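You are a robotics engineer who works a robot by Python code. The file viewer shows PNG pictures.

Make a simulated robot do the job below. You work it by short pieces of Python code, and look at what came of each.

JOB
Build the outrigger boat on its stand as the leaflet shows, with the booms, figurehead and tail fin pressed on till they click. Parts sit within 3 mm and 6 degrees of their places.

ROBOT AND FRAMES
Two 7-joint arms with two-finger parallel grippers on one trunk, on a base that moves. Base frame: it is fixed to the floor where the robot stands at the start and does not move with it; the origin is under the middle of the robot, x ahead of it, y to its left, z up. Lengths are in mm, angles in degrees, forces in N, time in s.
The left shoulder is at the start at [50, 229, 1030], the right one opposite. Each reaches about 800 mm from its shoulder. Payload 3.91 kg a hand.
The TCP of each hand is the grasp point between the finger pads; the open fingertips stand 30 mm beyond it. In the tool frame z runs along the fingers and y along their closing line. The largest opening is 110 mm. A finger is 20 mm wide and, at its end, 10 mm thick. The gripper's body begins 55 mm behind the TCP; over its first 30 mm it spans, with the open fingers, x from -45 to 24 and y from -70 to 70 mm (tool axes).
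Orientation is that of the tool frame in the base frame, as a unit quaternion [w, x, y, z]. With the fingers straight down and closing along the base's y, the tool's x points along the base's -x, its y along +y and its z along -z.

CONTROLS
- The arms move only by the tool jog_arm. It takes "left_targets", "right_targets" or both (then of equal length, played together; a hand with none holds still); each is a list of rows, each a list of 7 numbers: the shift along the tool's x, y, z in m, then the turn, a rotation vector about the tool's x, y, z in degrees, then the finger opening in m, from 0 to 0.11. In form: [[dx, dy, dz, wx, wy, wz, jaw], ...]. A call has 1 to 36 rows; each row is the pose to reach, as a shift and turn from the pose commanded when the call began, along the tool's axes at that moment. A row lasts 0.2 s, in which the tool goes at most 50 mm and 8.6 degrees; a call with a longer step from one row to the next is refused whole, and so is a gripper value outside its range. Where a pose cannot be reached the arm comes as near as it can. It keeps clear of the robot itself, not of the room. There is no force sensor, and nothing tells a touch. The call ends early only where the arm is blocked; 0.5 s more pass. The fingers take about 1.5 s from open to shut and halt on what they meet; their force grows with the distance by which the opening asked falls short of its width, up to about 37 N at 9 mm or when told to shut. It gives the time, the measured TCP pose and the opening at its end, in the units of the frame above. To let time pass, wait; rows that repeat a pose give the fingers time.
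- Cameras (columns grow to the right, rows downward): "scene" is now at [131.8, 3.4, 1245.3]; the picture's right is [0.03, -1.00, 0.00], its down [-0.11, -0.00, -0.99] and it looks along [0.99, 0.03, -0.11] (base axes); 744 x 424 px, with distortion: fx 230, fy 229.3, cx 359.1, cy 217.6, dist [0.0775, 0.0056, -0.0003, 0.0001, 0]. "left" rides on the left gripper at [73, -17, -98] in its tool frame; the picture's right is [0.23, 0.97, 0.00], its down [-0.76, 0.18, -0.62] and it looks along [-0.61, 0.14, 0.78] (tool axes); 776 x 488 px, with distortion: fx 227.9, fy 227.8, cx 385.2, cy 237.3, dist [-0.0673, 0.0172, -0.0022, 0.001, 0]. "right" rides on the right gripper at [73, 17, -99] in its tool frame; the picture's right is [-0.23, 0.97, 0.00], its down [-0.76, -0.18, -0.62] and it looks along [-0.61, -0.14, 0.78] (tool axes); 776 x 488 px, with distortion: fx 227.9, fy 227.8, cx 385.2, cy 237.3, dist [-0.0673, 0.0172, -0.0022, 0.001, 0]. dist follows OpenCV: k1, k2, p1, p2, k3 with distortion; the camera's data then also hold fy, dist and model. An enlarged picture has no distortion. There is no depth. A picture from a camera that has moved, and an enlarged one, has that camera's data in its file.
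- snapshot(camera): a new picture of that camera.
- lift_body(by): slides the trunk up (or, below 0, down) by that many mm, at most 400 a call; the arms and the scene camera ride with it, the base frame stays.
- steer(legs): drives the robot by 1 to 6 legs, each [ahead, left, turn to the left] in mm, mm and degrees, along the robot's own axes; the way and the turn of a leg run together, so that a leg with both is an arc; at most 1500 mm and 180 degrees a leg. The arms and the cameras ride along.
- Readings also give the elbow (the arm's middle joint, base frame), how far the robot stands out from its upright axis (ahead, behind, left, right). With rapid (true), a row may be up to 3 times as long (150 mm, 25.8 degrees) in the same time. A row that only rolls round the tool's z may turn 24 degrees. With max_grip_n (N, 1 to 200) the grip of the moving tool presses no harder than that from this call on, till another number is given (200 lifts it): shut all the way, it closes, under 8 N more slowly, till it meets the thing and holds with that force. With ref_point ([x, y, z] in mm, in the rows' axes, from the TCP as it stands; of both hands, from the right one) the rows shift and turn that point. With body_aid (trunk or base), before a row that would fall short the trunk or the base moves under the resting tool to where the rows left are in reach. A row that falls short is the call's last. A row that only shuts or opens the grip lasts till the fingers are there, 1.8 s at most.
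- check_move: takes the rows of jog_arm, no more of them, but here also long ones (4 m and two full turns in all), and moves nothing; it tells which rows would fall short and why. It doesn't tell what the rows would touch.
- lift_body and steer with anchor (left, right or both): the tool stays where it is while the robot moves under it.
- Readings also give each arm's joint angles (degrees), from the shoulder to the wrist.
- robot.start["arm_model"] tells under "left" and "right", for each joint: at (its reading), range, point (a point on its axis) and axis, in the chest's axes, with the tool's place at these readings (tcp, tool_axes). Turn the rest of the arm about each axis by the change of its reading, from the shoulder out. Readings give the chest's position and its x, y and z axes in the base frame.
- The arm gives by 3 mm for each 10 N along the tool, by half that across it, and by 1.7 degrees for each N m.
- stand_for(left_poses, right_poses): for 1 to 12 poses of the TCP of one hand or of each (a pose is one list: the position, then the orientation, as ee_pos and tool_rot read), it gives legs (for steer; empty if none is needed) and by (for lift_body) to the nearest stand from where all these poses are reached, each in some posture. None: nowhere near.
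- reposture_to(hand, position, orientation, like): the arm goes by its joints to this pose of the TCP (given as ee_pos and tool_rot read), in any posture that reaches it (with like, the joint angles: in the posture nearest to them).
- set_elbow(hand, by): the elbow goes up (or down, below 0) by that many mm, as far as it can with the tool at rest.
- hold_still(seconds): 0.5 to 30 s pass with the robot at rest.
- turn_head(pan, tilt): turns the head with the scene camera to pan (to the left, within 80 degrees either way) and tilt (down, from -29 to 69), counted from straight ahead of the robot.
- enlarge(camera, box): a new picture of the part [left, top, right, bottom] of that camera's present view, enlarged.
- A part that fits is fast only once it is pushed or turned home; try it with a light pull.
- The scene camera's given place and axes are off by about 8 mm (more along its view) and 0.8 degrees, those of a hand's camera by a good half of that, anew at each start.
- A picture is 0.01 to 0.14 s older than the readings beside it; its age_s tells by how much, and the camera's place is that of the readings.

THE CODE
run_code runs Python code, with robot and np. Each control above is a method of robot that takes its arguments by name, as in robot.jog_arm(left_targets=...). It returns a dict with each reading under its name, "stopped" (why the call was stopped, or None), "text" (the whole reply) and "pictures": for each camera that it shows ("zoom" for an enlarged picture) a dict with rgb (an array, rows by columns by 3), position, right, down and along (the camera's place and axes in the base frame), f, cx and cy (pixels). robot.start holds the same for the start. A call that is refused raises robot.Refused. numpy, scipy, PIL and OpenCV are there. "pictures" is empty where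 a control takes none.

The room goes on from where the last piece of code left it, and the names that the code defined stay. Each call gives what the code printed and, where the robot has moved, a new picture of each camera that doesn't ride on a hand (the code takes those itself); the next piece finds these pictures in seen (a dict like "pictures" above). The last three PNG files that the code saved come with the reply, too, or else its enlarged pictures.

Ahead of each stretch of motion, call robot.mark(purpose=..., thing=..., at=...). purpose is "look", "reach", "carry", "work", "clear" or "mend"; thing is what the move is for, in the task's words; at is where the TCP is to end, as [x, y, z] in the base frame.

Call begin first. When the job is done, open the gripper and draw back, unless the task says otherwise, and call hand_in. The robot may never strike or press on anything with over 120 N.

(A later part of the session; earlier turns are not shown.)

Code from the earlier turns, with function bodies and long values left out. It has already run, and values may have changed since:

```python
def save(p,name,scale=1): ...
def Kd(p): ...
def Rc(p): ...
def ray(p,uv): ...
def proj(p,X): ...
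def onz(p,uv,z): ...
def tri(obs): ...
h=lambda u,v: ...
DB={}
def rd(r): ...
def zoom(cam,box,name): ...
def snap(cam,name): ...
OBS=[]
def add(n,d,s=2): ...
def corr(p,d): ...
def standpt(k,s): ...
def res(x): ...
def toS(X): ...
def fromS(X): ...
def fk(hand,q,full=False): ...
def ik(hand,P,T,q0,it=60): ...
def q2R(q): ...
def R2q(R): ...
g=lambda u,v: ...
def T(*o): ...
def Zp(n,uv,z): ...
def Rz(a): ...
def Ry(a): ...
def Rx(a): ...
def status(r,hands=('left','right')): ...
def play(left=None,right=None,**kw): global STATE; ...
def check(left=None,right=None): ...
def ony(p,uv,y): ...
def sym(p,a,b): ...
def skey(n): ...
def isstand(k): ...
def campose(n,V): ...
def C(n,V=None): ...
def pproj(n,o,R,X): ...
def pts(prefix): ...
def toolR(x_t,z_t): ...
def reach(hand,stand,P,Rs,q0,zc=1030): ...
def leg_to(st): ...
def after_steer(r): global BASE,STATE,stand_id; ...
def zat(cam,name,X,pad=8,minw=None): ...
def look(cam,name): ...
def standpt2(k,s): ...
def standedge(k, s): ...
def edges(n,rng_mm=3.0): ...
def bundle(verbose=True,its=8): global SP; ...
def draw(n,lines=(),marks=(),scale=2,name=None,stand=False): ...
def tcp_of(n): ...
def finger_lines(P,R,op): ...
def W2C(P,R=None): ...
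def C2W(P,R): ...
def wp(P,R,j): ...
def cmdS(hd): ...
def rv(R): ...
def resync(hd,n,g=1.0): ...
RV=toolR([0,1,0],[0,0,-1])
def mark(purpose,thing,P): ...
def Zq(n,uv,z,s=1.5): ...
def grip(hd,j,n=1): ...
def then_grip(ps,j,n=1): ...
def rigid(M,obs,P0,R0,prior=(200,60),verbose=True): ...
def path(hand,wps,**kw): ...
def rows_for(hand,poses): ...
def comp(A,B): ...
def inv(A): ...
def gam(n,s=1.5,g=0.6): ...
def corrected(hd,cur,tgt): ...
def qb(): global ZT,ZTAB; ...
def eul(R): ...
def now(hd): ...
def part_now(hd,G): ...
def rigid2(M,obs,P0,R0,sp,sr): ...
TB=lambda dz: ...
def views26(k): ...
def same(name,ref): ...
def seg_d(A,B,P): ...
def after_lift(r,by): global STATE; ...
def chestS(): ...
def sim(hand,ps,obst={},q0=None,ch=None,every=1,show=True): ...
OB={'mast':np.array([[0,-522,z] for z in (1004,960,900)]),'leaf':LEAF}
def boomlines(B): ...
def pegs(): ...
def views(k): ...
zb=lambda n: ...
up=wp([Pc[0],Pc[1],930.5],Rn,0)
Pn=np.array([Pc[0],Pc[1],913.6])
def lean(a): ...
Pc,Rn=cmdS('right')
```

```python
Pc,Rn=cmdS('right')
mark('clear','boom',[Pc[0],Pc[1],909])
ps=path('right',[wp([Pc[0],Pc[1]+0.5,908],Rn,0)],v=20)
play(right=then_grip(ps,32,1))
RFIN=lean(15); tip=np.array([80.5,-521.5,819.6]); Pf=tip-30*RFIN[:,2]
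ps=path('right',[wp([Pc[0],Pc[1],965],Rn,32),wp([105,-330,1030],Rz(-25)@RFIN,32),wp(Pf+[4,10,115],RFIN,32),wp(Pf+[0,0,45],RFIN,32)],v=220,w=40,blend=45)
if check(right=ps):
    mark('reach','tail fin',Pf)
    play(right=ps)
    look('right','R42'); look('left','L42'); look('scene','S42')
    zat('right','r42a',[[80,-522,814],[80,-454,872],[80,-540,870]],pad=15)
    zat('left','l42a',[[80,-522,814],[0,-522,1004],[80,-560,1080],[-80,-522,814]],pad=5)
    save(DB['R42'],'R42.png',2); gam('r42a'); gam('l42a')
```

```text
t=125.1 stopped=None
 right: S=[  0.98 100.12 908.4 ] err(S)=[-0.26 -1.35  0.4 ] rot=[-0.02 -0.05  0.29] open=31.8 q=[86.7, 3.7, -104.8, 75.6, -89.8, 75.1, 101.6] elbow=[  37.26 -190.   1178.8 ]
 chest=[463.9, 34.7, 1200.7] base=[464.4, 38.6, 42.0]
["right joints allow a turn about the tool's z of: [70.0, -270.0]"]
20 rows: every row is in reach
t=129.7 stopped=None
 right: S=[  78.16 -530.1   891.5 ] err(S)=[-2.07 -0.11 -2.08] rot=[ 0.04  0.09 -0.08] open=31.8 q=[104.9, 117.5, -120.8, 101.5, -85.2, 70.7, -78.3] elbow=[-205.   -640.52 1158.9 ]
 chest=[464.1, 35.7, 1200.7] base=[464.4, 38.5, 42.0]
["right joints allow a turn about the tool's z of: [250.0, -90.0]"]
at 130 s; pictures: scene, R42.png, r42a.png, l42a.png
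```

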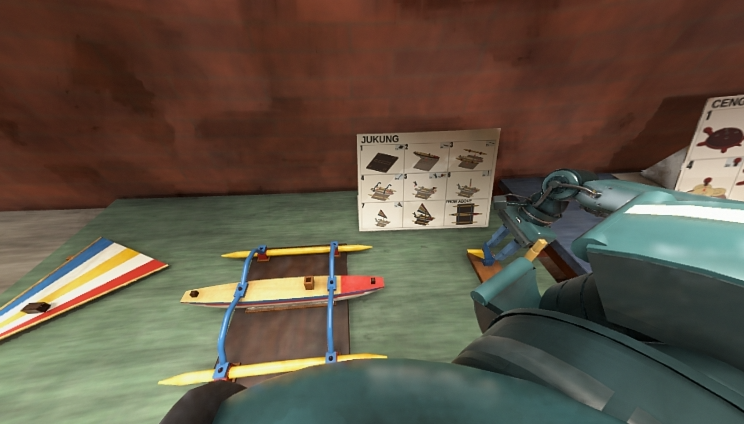

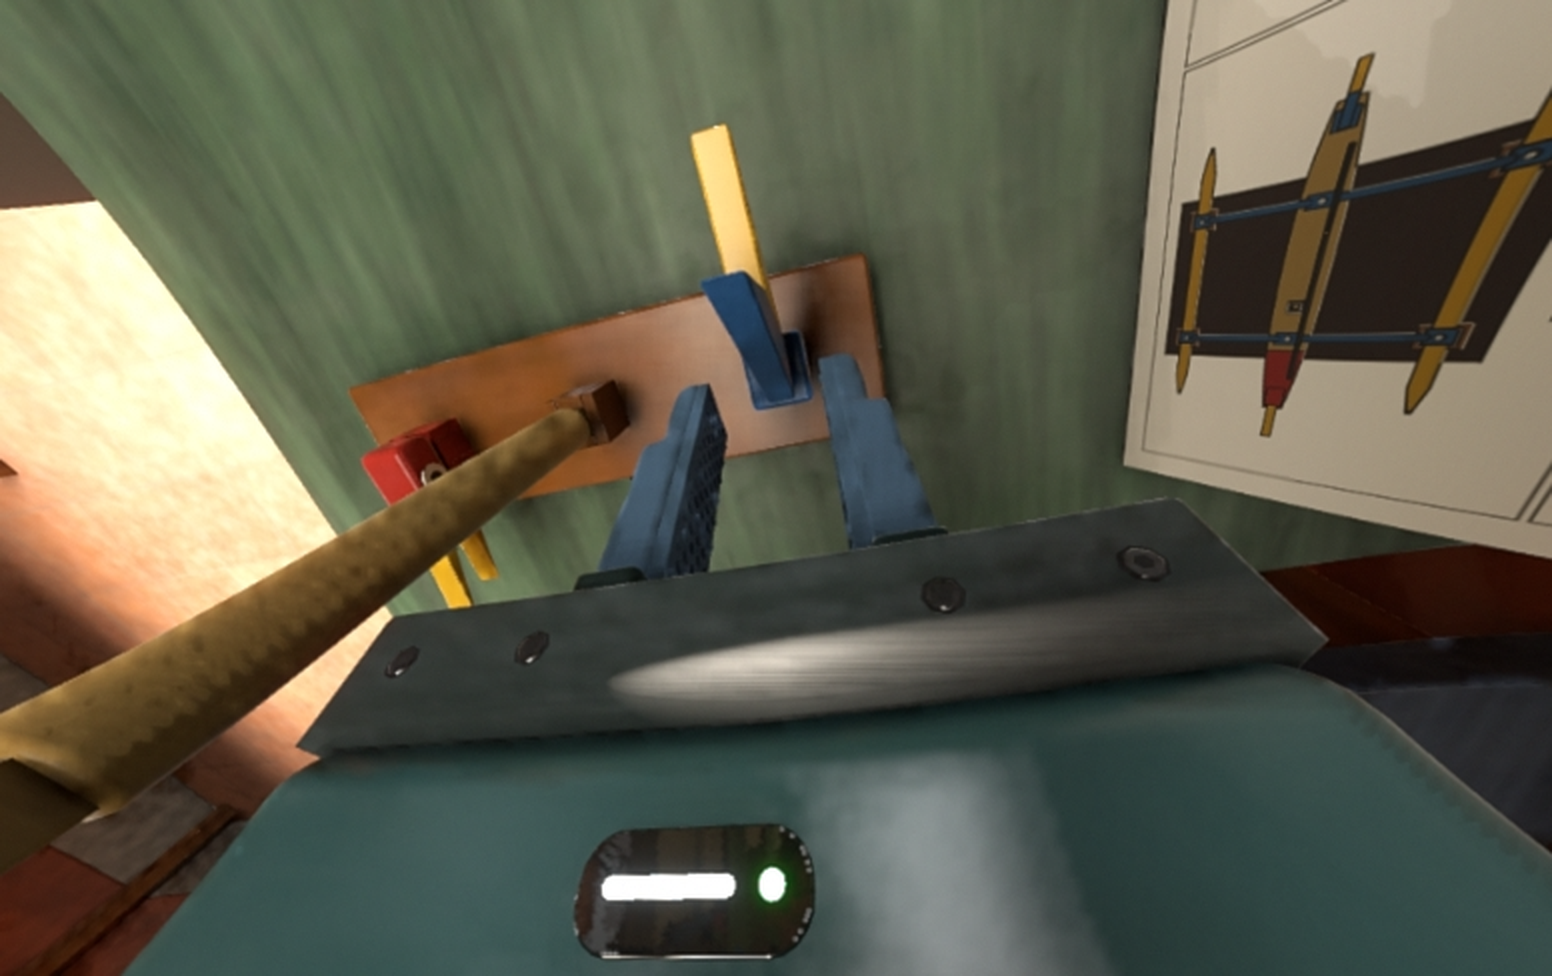

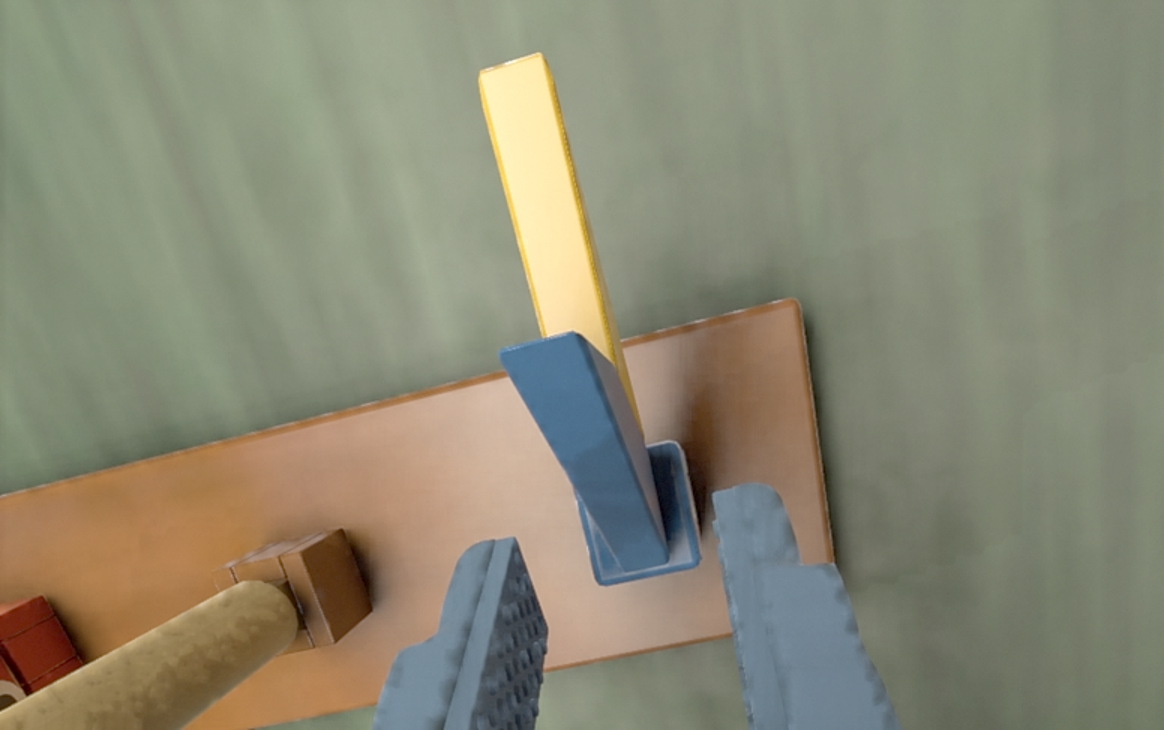

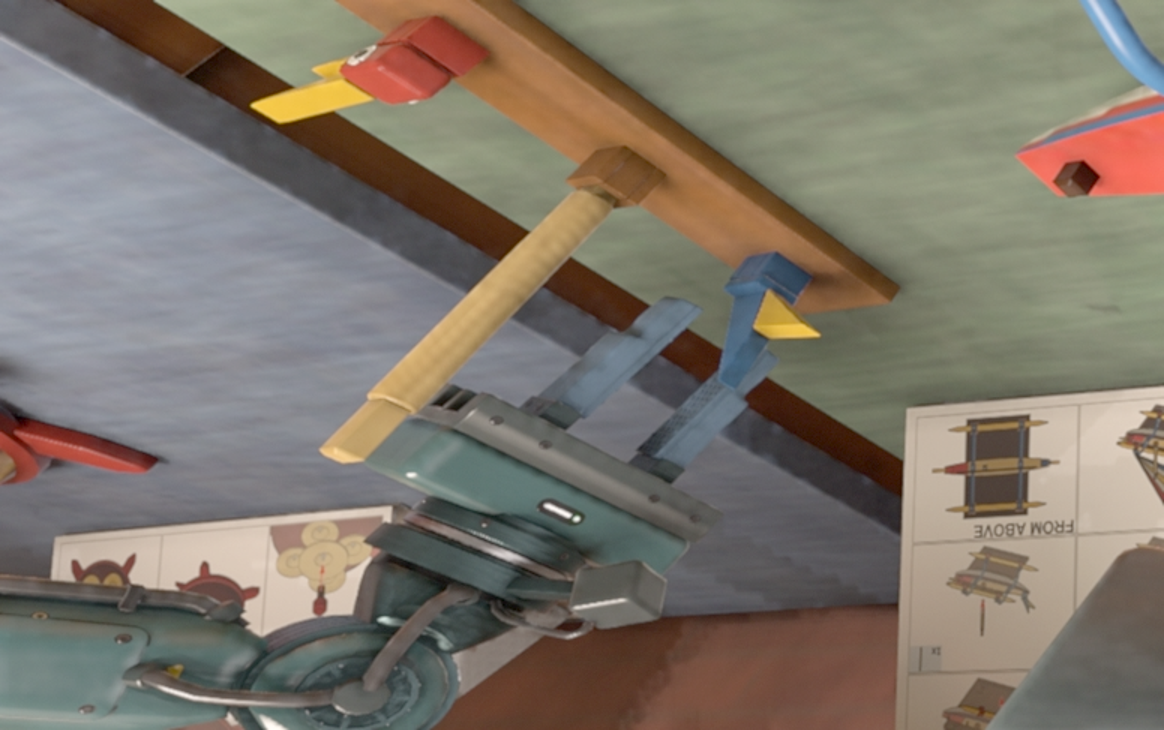

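```python
add('r42a',{'Fi.bn':(500,349),'Fi.bf':(577,331),'Fi.yn':(479,71),'Fi.yf':(541,52),'Ho.ffl':(798,298),'Ho.s_fl':(299,552),'Ho.s_fr':(335,644),'Ho.sb_fl':(343,529),'Ho.sb_fr':(373,607)},1.5)
add('s32a',{'Fi.bf':(571,535),'Fi.yn':(400,660),'Fi.yf':(385,630),'Fi.b_nl':(559,802)},2)
add('l30h',{'Fi.bn':(989,727),'Fi.bf':(1014,743),'Fi.yf':(1137,664),'Ho.s_fl':(875,476),'Ho.sb_fl':(915,435),'Fi.b_nl':(1075,545)},2)
OBS[:]=[o for o in OBS if o[1] not in('Ho.ffl','Ho.s_fr','Ho.sb_fr')]
qb(); pts('Fi.'); pts('Ho.')
for uv in((598,585),(701,566),(682,440)): print(Zq('r42a',uv,835.5))
T42=tcp_of('r42a'); print(T42[0],cmdS('right')[0],rv(T42[1]@RFIN.T))
zat('right','r42b',[[-80,-522,814],[-80,-600,855],[0,-522,830],[-80,-510,860]],pad=10); gam('r42b',2)
zat('scene','s42a',[[80,-522,814],[80,-454,872],[0,-522,1004],[80,-540,950]],pad=6); gam('s42a',2)
zat('left','l42b',[[-80,-522,814],[-80,-600,855]],pad=5,minw=80); gam('l42b',2)
```

```text
med res 0.31 stand [806.48 279.12 822.86  13.19 139.92  99.83  37.1   33.11  43.
Fi.b_nl [  70.02 -511.31  814.38]
Fi.bf [  84.12 -486.46  905.82]
Fi.bn [  75.59 -486.3   905.71]
Fi.yf [  83.9  -452.83  872.15]
Fi.yn [  75.44 -452.8   871.95]
Ho.s_fl [   9.73 -511.4   837.09]
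Ho.sb_fl [  10.29 -511.56  814.86]
[  68.61 -531.48  835.5 ]
[  90.22 -531.95  835.5 ]
[  91.26 -506.95  835.5 ]
[  78.28 -529.4   890.73] [  80.4  -529.37  893.58] [ 0.03 -0.05  0.02]
at 130 s; pictures: r42b.png, s42a.png, l42b.png
```

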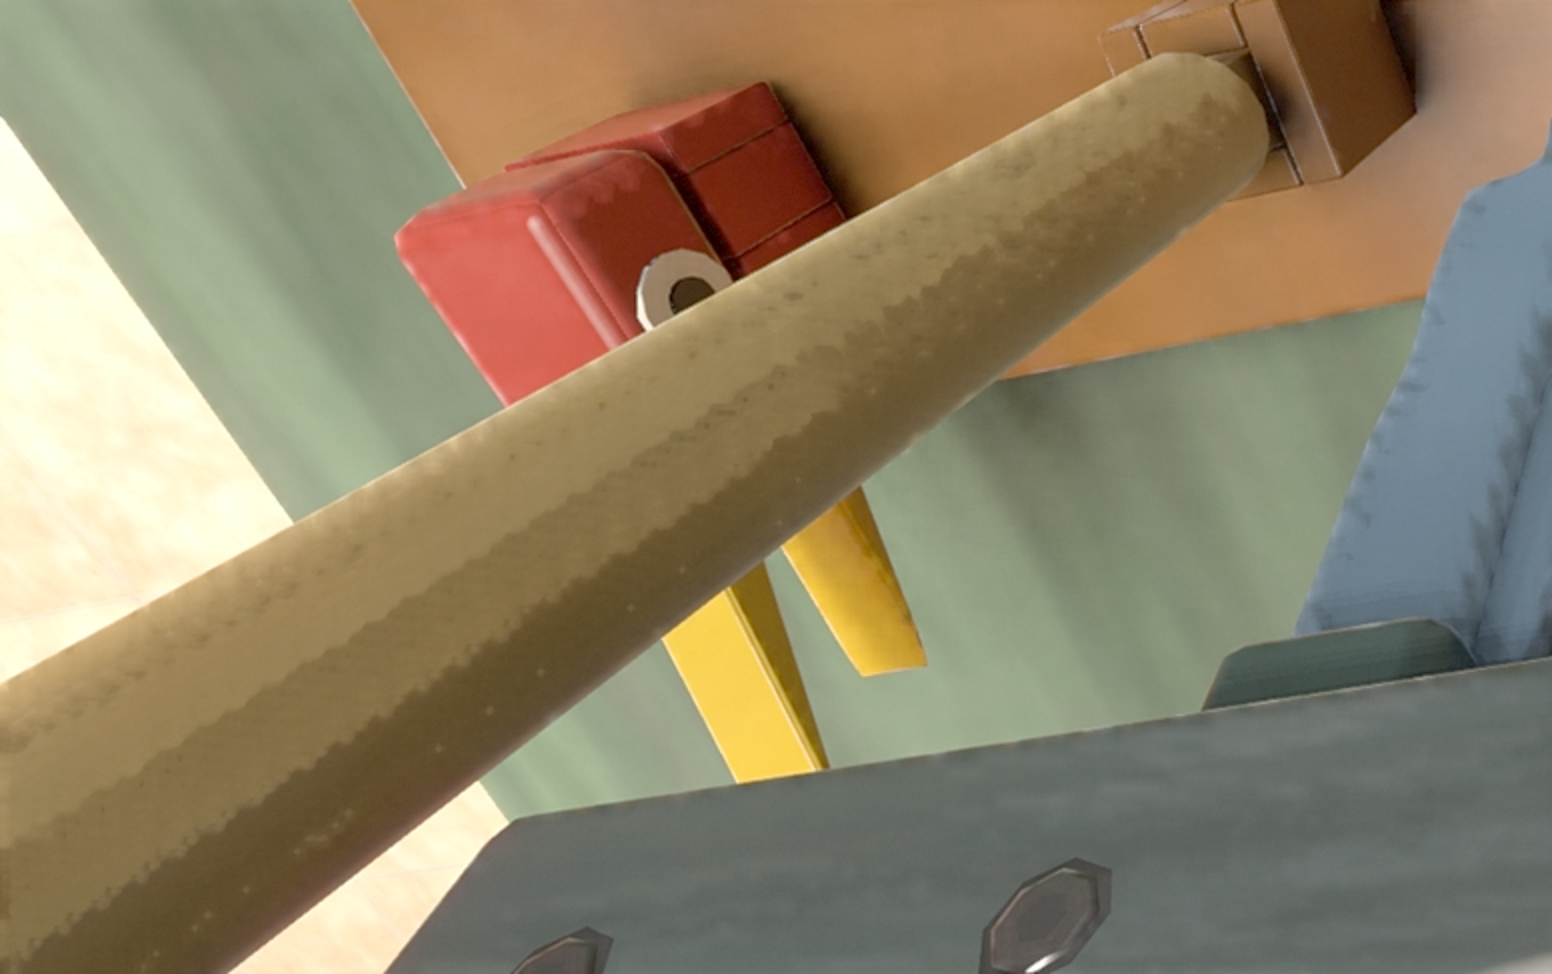

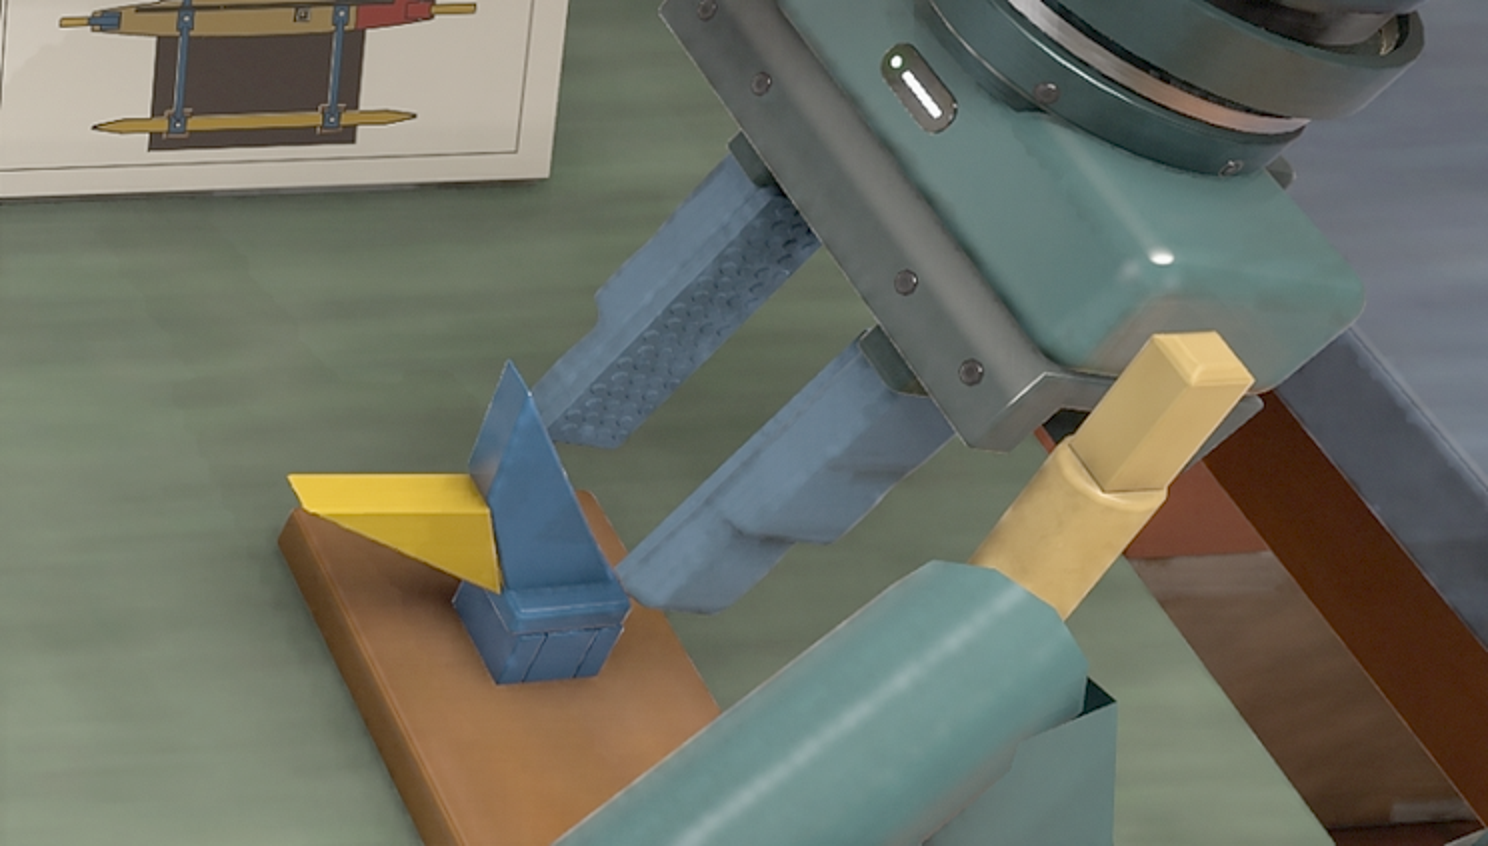

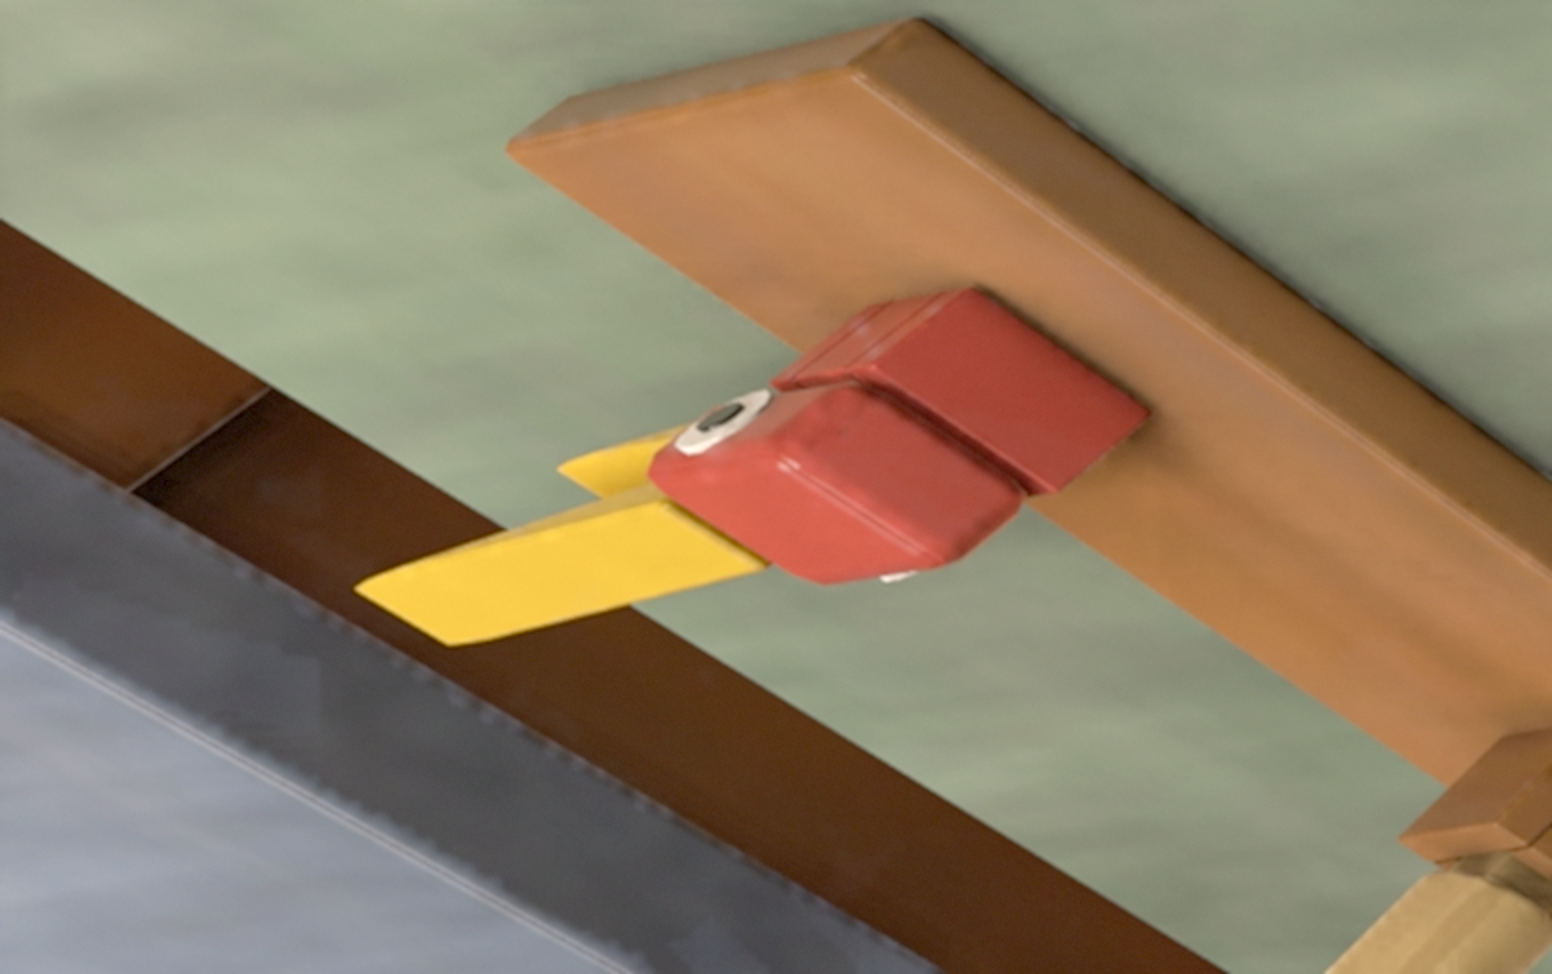

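```python
FIN0=np.array([79.8,-522,814.3])
FIN={'bn':(-4.2,35.7,91.4),'bf':(4.3,35.5,91.5),'yn':(-4.4,69.2,57.7),'yf':(4.1,69.2,57.85),'b_nl':(-10.5,10.5,0),'b_nr':(-10.5,-10.5,0),'b_fl':(10.5,10.5,0),'b_fr':(10.5,-10.5,0)}
tg=np.array([81.5,-529.6,850.6])
mark('reach','tail fin',tg)
play(right=then_grip(path('right',[wp(tg,RFIN,32)],v=90),0,1))
look('right','R43'); look('scene','S43'); look('left','L43')
zat('right','r43a',[[80,-522,814],[80,-454,872],[80,-540,850],[80,-487,906]],pad=15); gam('r43a')
zat('scene','s43a',[[80,-522,814],[80,-454,872],[80,-540,900]],pad=6); gam('s43a')
zat('left','l43a',[[80,-522,814],[0,-522,1004],[80,-560,1080],[-80,-522,814]],pad=5); gam('l43a')
```

```text
t=131.8 stopped=None
 right: S=[  80.67 -531.04  851.6 ] err(S)=[-0.61 -0.79  1.  ] rot=[ 0.04  0.09 -0.09] open=21.4 q=[105.7, 114.3, -129.0, 97.4, -84.0, 63.3, -80.4] elbow=[-186.45 -636.98 1157.1 ]
 chest=[462.7, 35.2, 1199.3] base=[464.4, 38.5, 42.0]
["right joints allow a turn about the tool's z of: [250.0, -90.0]"]
at 132 s; pictures: scene, r43a.png, s43a.png, l43a.png
```

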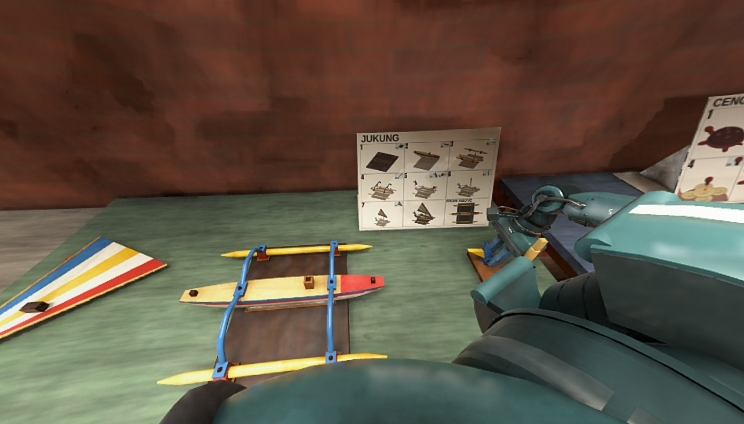

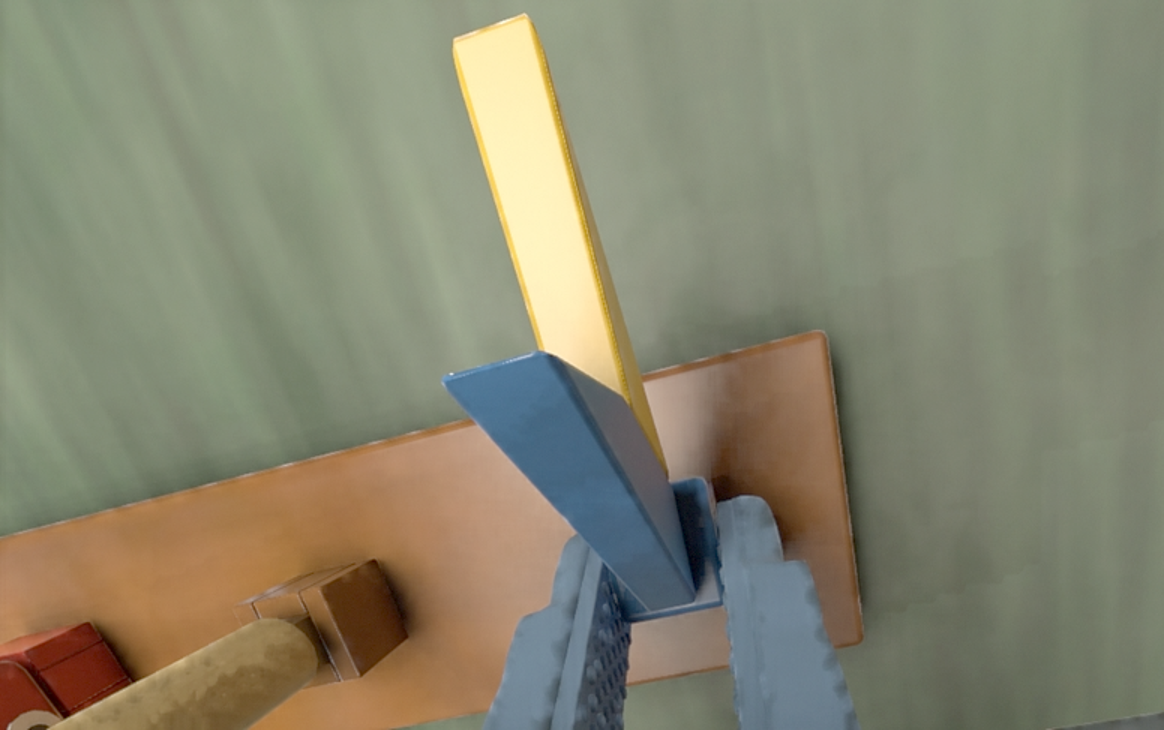

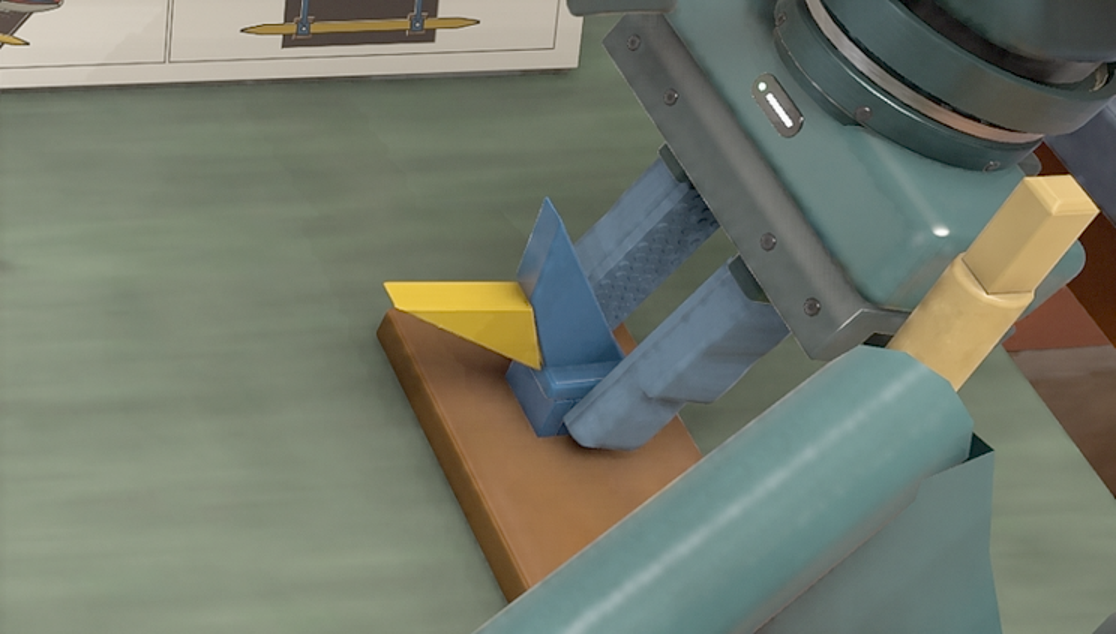

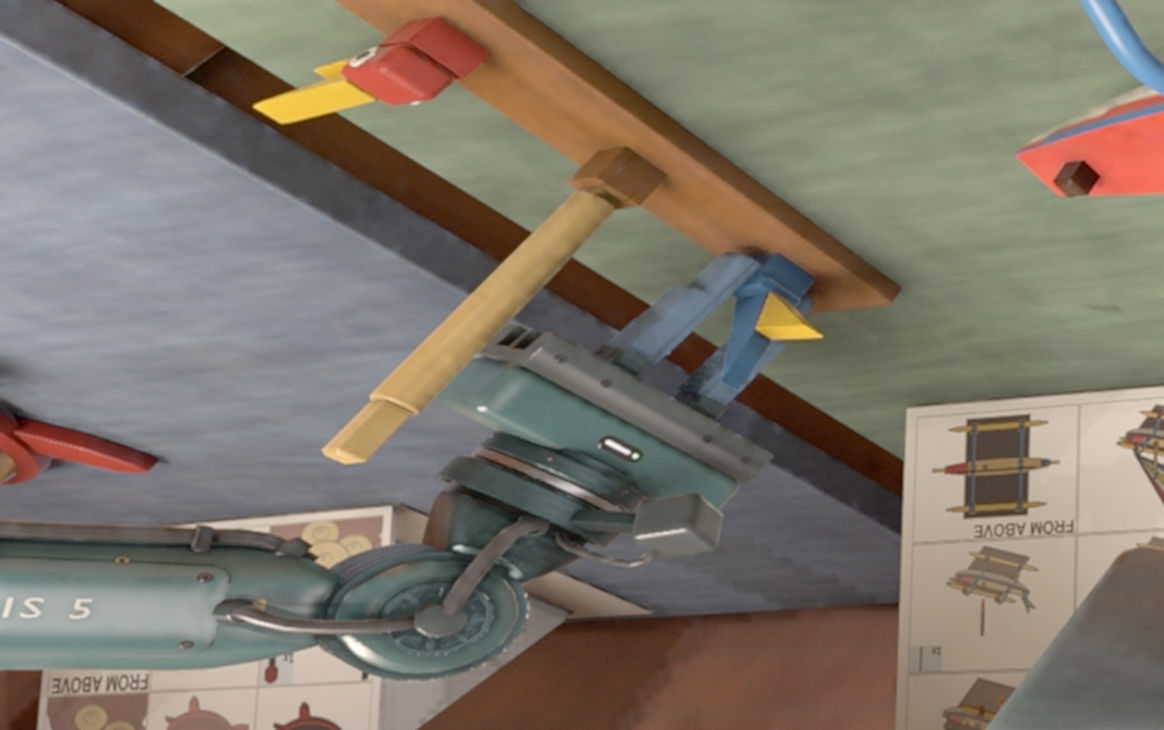

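```python
add('r43a',{'Ho.s_fl':(321,588),'Ho.sb_fl':(376,559)},1.5); qb()
O43=[('r43a',1.5,{'bn':(443,378),'bf':(545,350),'yn':(453,40),'yf':(528,13)})]
T43=tcp_of('r43a'); F43=rigid2(FIN,O43,FIN0,np.eye(3),[1.5,1,0.3],[0.5,0.5,0.5])
GF=comp(inv(F43),T43); print(T43[0],GF[0],rv(GF[1]@RFIN.T))
STERN=np.array([1.3,194.8,877.9])
hov=comp((STERN+[0,0,20],np.eye(3)),GF)
P0=cmdS('right')[0]
ps=path('right',[wp(P0+[0,0,45],RFIN,0),wp([105,-500,990],RFIN,0),wp([90,-300,1030],RFIN,0),wp([10,150,1010],hov[1],0),wp(hov[0]+[0,0,35],hov[1],0),wp(hov[0],hov[1],0)],v=210,blend=25)
ok=check(right=ps); o=sim('right',ps,{**OB,'lefthand':np.array([[-166,255,1180],[-166,255,1150],[-110,255,1240]])})
if ok:
    mark('carry','tail fin',hov[0]-[0,0,20])
    play(right=ps)
    look('right','R44'); look('scene','S44'); look('left','L44')
    zat('right','r44a',[[0,195,878],[0,265,955],[0,170,900],[0,230,990]],pad=15); gam('r44a')
    zat('scene','s44a',[[0,195,878],[0,265,955],[0,100,880],[0,230,990]],pad=6); gam('s44a')
    zat('left','l44a',[[0,195,878],[0,265,955],[0,100,880],[0,230,990]],pad=6); gam('l44a')
```

```text
med res 0.31 stand [806.47 279.15 822.87  13.19 139.92  99.83  37.1   33.11  43.
P [  80.52 -521.48  814.33] yaw,pitch(u),roll(v) [ 0.13 -0.01 -0.28] sd [0.59 0.19 0.28 0.12 0.28 0.28] med 0.64 []
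[  80.03 -530.19  850.5 ] [-0.33 -8.71 36.17] [ 0.11  0.39 -0.12]
24 rows: every row is in reach
end q [  89.   -3. -105.   66.  -87.   61.    8.] elbow [  17. -156. 1187.] wrist [   2.  137. 1118.] maxerr 0.1 0.0 {'mast': (85, 'wrist', 0), 'leaf': (181, 'wrist', 0), 'lefthand': (188, 'fore', 21)}
t=137.6 stopped=None
 right: S=[  2.52 188.45 932.7 ] err(S)=[ 0.91  2.9  -1.37] rot=[ 0.16 -0.11 -0.11] open=21.4 q=[87.8, -3.0, -103.7, 65.0, -88.0, 61.6, 7.6] elbow=[  17.1  -155.04 1184.8 ]
 chest=[463.6, 35.9, 1202.5] base=[464.4, 38.5, 42.0]
["right joints allow a turn about the tool's z of: [160.0, -180.0]"]
at 138 s; pictures: scene, r44a.png, s44a.png, l44a.png
```

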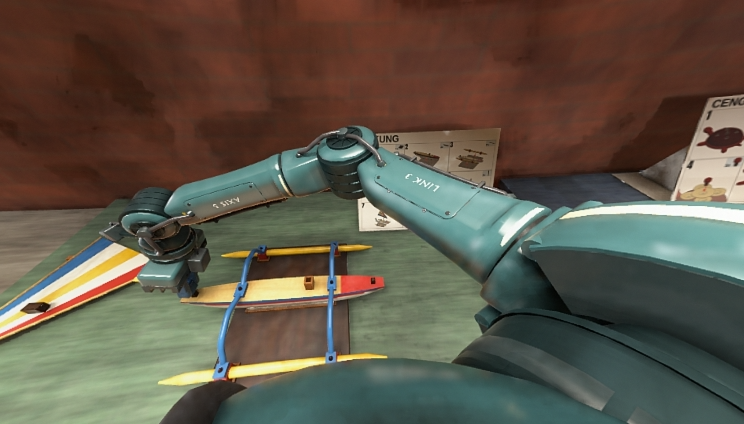

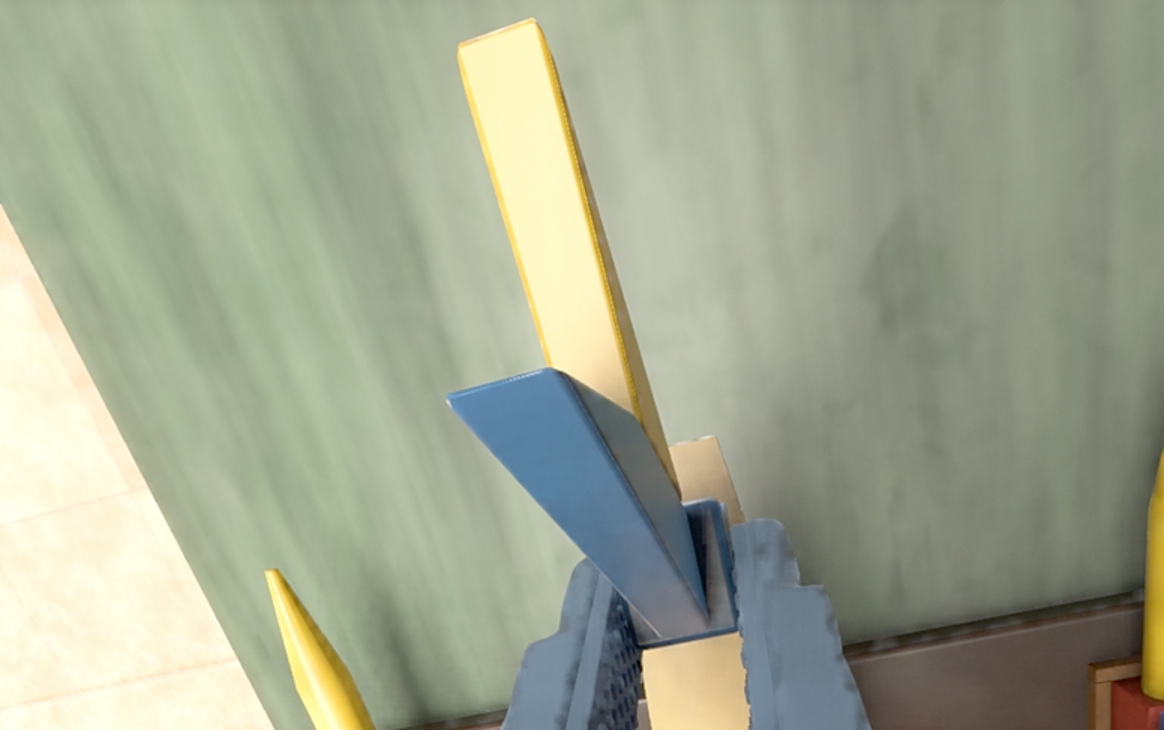

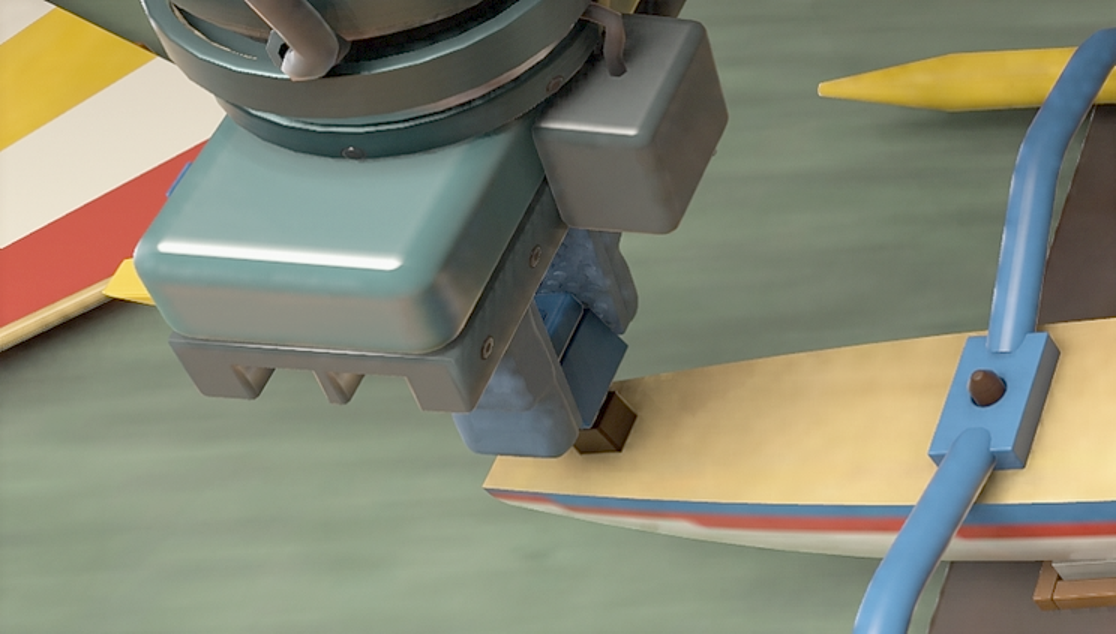

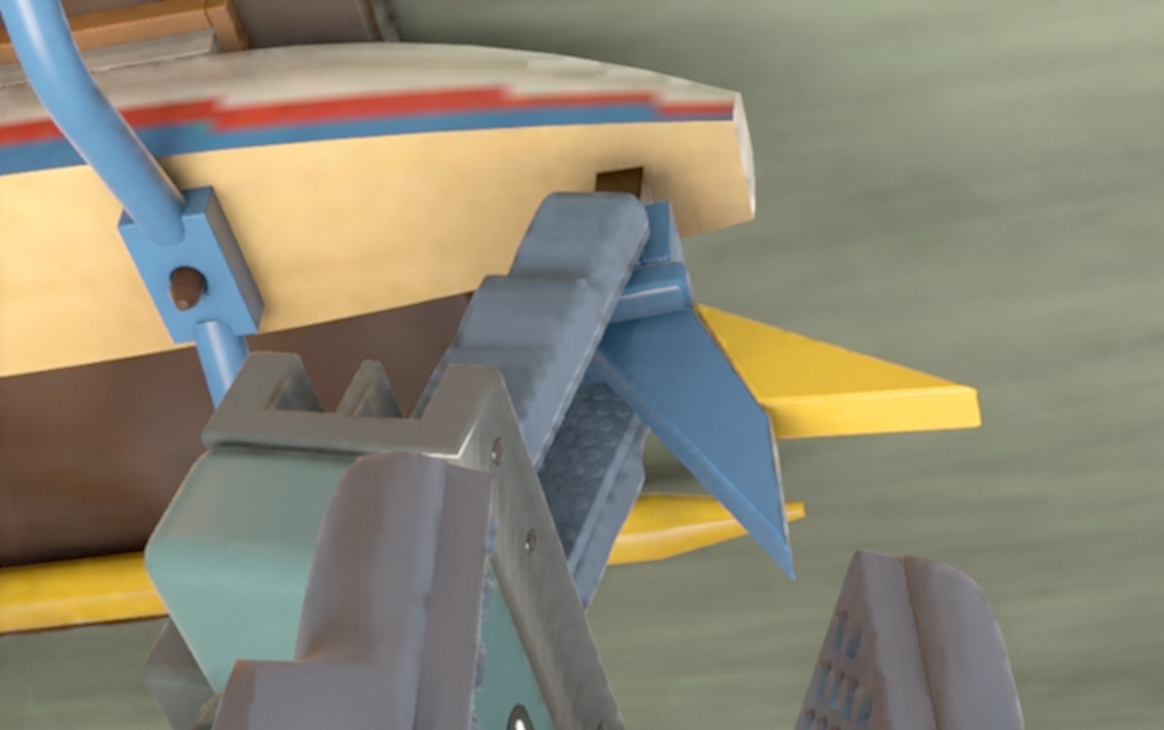

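```python
add('s44a',{'H3.pb_nr':(621,450),'H3.pb_nl':(580,453),'H3.stern_s':(483,487),'H3.pegA':(980,381),'C.nl':(1034,598),'FF3.tipL':(818,90)},1.5)
add('l44a',{'H3.pb_nr':(597,174),'H3.pb_nl':(643,167),'H3.stern_s':(732,121),'H3.pegA':(183,302),'FF3.tipL':(803,510),'H3.stern_p':(752,217)},1.5)
add('r44a',{'FL.nl':(1088,662),'FN2.tipL':(271,570),'H3.stern_p':(715,436)},1.5)
zat('left','l44b',[[-140,100,860],[-140,-100,860],[0,-100,880],[0,100,880]],pad=12); zat('scene','s44b',[[140,100,860],[140,-100,860],[0,-100,820],[0,100,820]],pad=8)
for n in('l44b','s44b','s44a','R44'): print(n,edges(n))
qb(); pts('H3.'); pts('FF3')
O44=[('s44a',1.5,{'b_fr':(628,345),'b_nr':(591,428),'yn':(102,292)}),('l44a',1.5,{'b_nl':(668,202),'yn':(976,389),'yf':(981,426),'bf':(795,580)}),('r44a',1.5,{'bn':(447,396),'bf':(553,367),'yn':(458,45),'yf':(534,17)})]
T44=tcp_of('r44a'); X=comp(T44,inv(GF)); print('by hand',X[0],eul(X[1]))
F44=rigid2(FIN,O44,X[0],X[1],[10,10,10],[1,1,1])
print('peg far-fwd',Zq('s44a',(638,416),878))
```

```text
l44b 1
s44b 3
s44a 1
R44 1
med res 0.32 stand [806.62 279.28 822.85  13.19 139.97  99.87  37.11  33.12  43.
  bad r44a [('FL.nl', np.float64(4.6))] 0/0 edges
H3.pb_nl [ -3.44 200.13 878.55]
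H3.pb_nr [ -3.4  190.41 878.58]
H3.pegA [  0.56 100.15 894.94]
H3.stern_p [ 13.82 219.65 876.64]
H3.stern_s [-10.63 220.02 878.13]
FF3.tipL [138.43 209.56 836.12]
by hand [  3.52 196.39 898.29] [-0.14  0.04 -0.24]
P [  3.05 197.2  896.84] yaw,pitch(u),roll(v) [-0.28  0.47 -0.27] sd [0.22 0.15 0.18 0.11 0.14 0.13] med 1.14 [(('s44a', 'b_fr'), 2.7), (('l44a', 'bf'), 2.4), (('r44a', 'bn'), 2.7)]
peg far-fwd [  6.06 190.47 878.  ]
at 138 s; pictures: 436_zoom.png, 437_zoom.png
```

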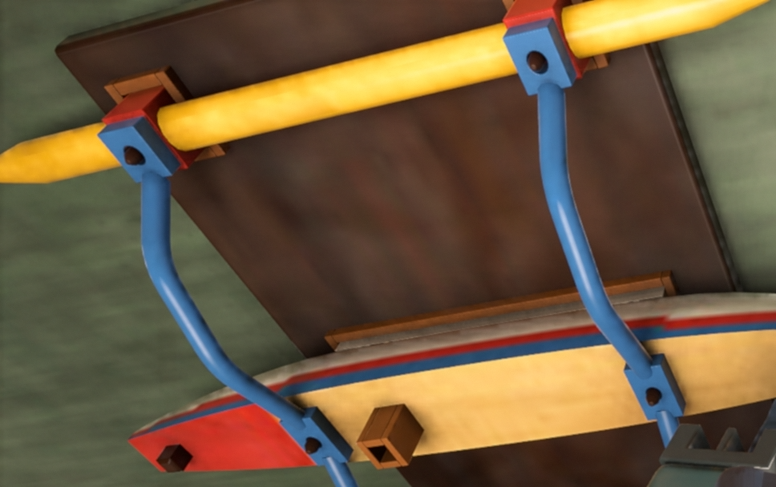

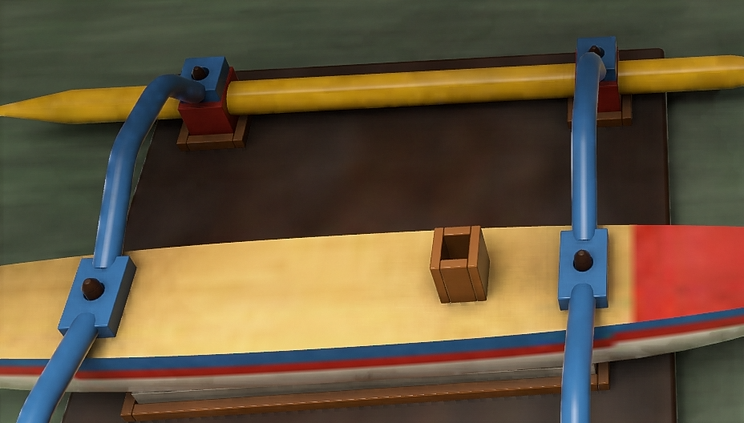

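```python
add('r44a',{'FL.nl':(1094,668)},1.5); qb()
F44=rigid2(FIN,O44,X[0],X[1],[10,10,10],[0.5,0.5,0.5])
STERN=np.array([1.35,195.3,878.5])
Pn,Rn=corrected('right',F44,(STERN+[0,0,14.3],np.eye(3))); print(Pn-cmdS('right')[0],rv(Rn@cmdS('right')[1].T))
mark('carry','tail fin',Pn-[0,0,14])
play(right=path('right',[wp(Pn,Rn,0)],v=20,w=4))
def sternviews(k,r=True):
    look('right',f'R{k}'); look('scene',f'S{k}'); look('left',f'L{k}')
    zat('scene',f's{k}a',[[0,195,878],[0,265,955],[0,100,880],[0,230,990]],pad=6); gam(f's{k}a')
    zat('left',f'l{k}a',[[0,195,878],[0,265,955],[0,100,880],[0,230,990]],pad=6); gam(f'l{k}a')
sternviews(45)
```

```text
med res 0.32 stand [806.64 279.24 822.84  13.19 139.97  99.87  37.11  33.12  43.
  bad s34b [('FL.nl', np.float64(2.0))] 0/0 edges
  bad s44a [('H3.pegA', np.float64(2.1))] 0/1 edges
P [  2.88 197.11 897.12] yaw,pitch(u),roll(v) [-0.16  0.35 -0.32] sd [0.2  0.13 0.15 0.1  0.12 0.12] med 0.94 [(('s44a', 'b_fr'), 2.4), (('l44a', 'bf'), 2.7), (('r44a', 'bn'), 2.2)]
[-1.3  -1.59 -4.24] [-0.35  0.32  0.16]
t=138.5 stopped=None
 right: S=[ -0.99 183.52 929.3 ] err(S)=[-1.09 -0.38 -0.52] rot=[-0.06  0.14 -0.12] open=21.4 q=[87.4, -2.6, -103.9, 65.6, -87.8, 61.7, 7.7] elbow=[  20.35 -156.21 1181.8 ]
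 chest=[463.6, 35.9, 1202.5] base=[464.4, 38.6, 42.0]
["right joints allow a turn about the tool's z of: [160.0, -180.0]"]
at 139 s; pictures: scene, s45a.png, l45a.png
```

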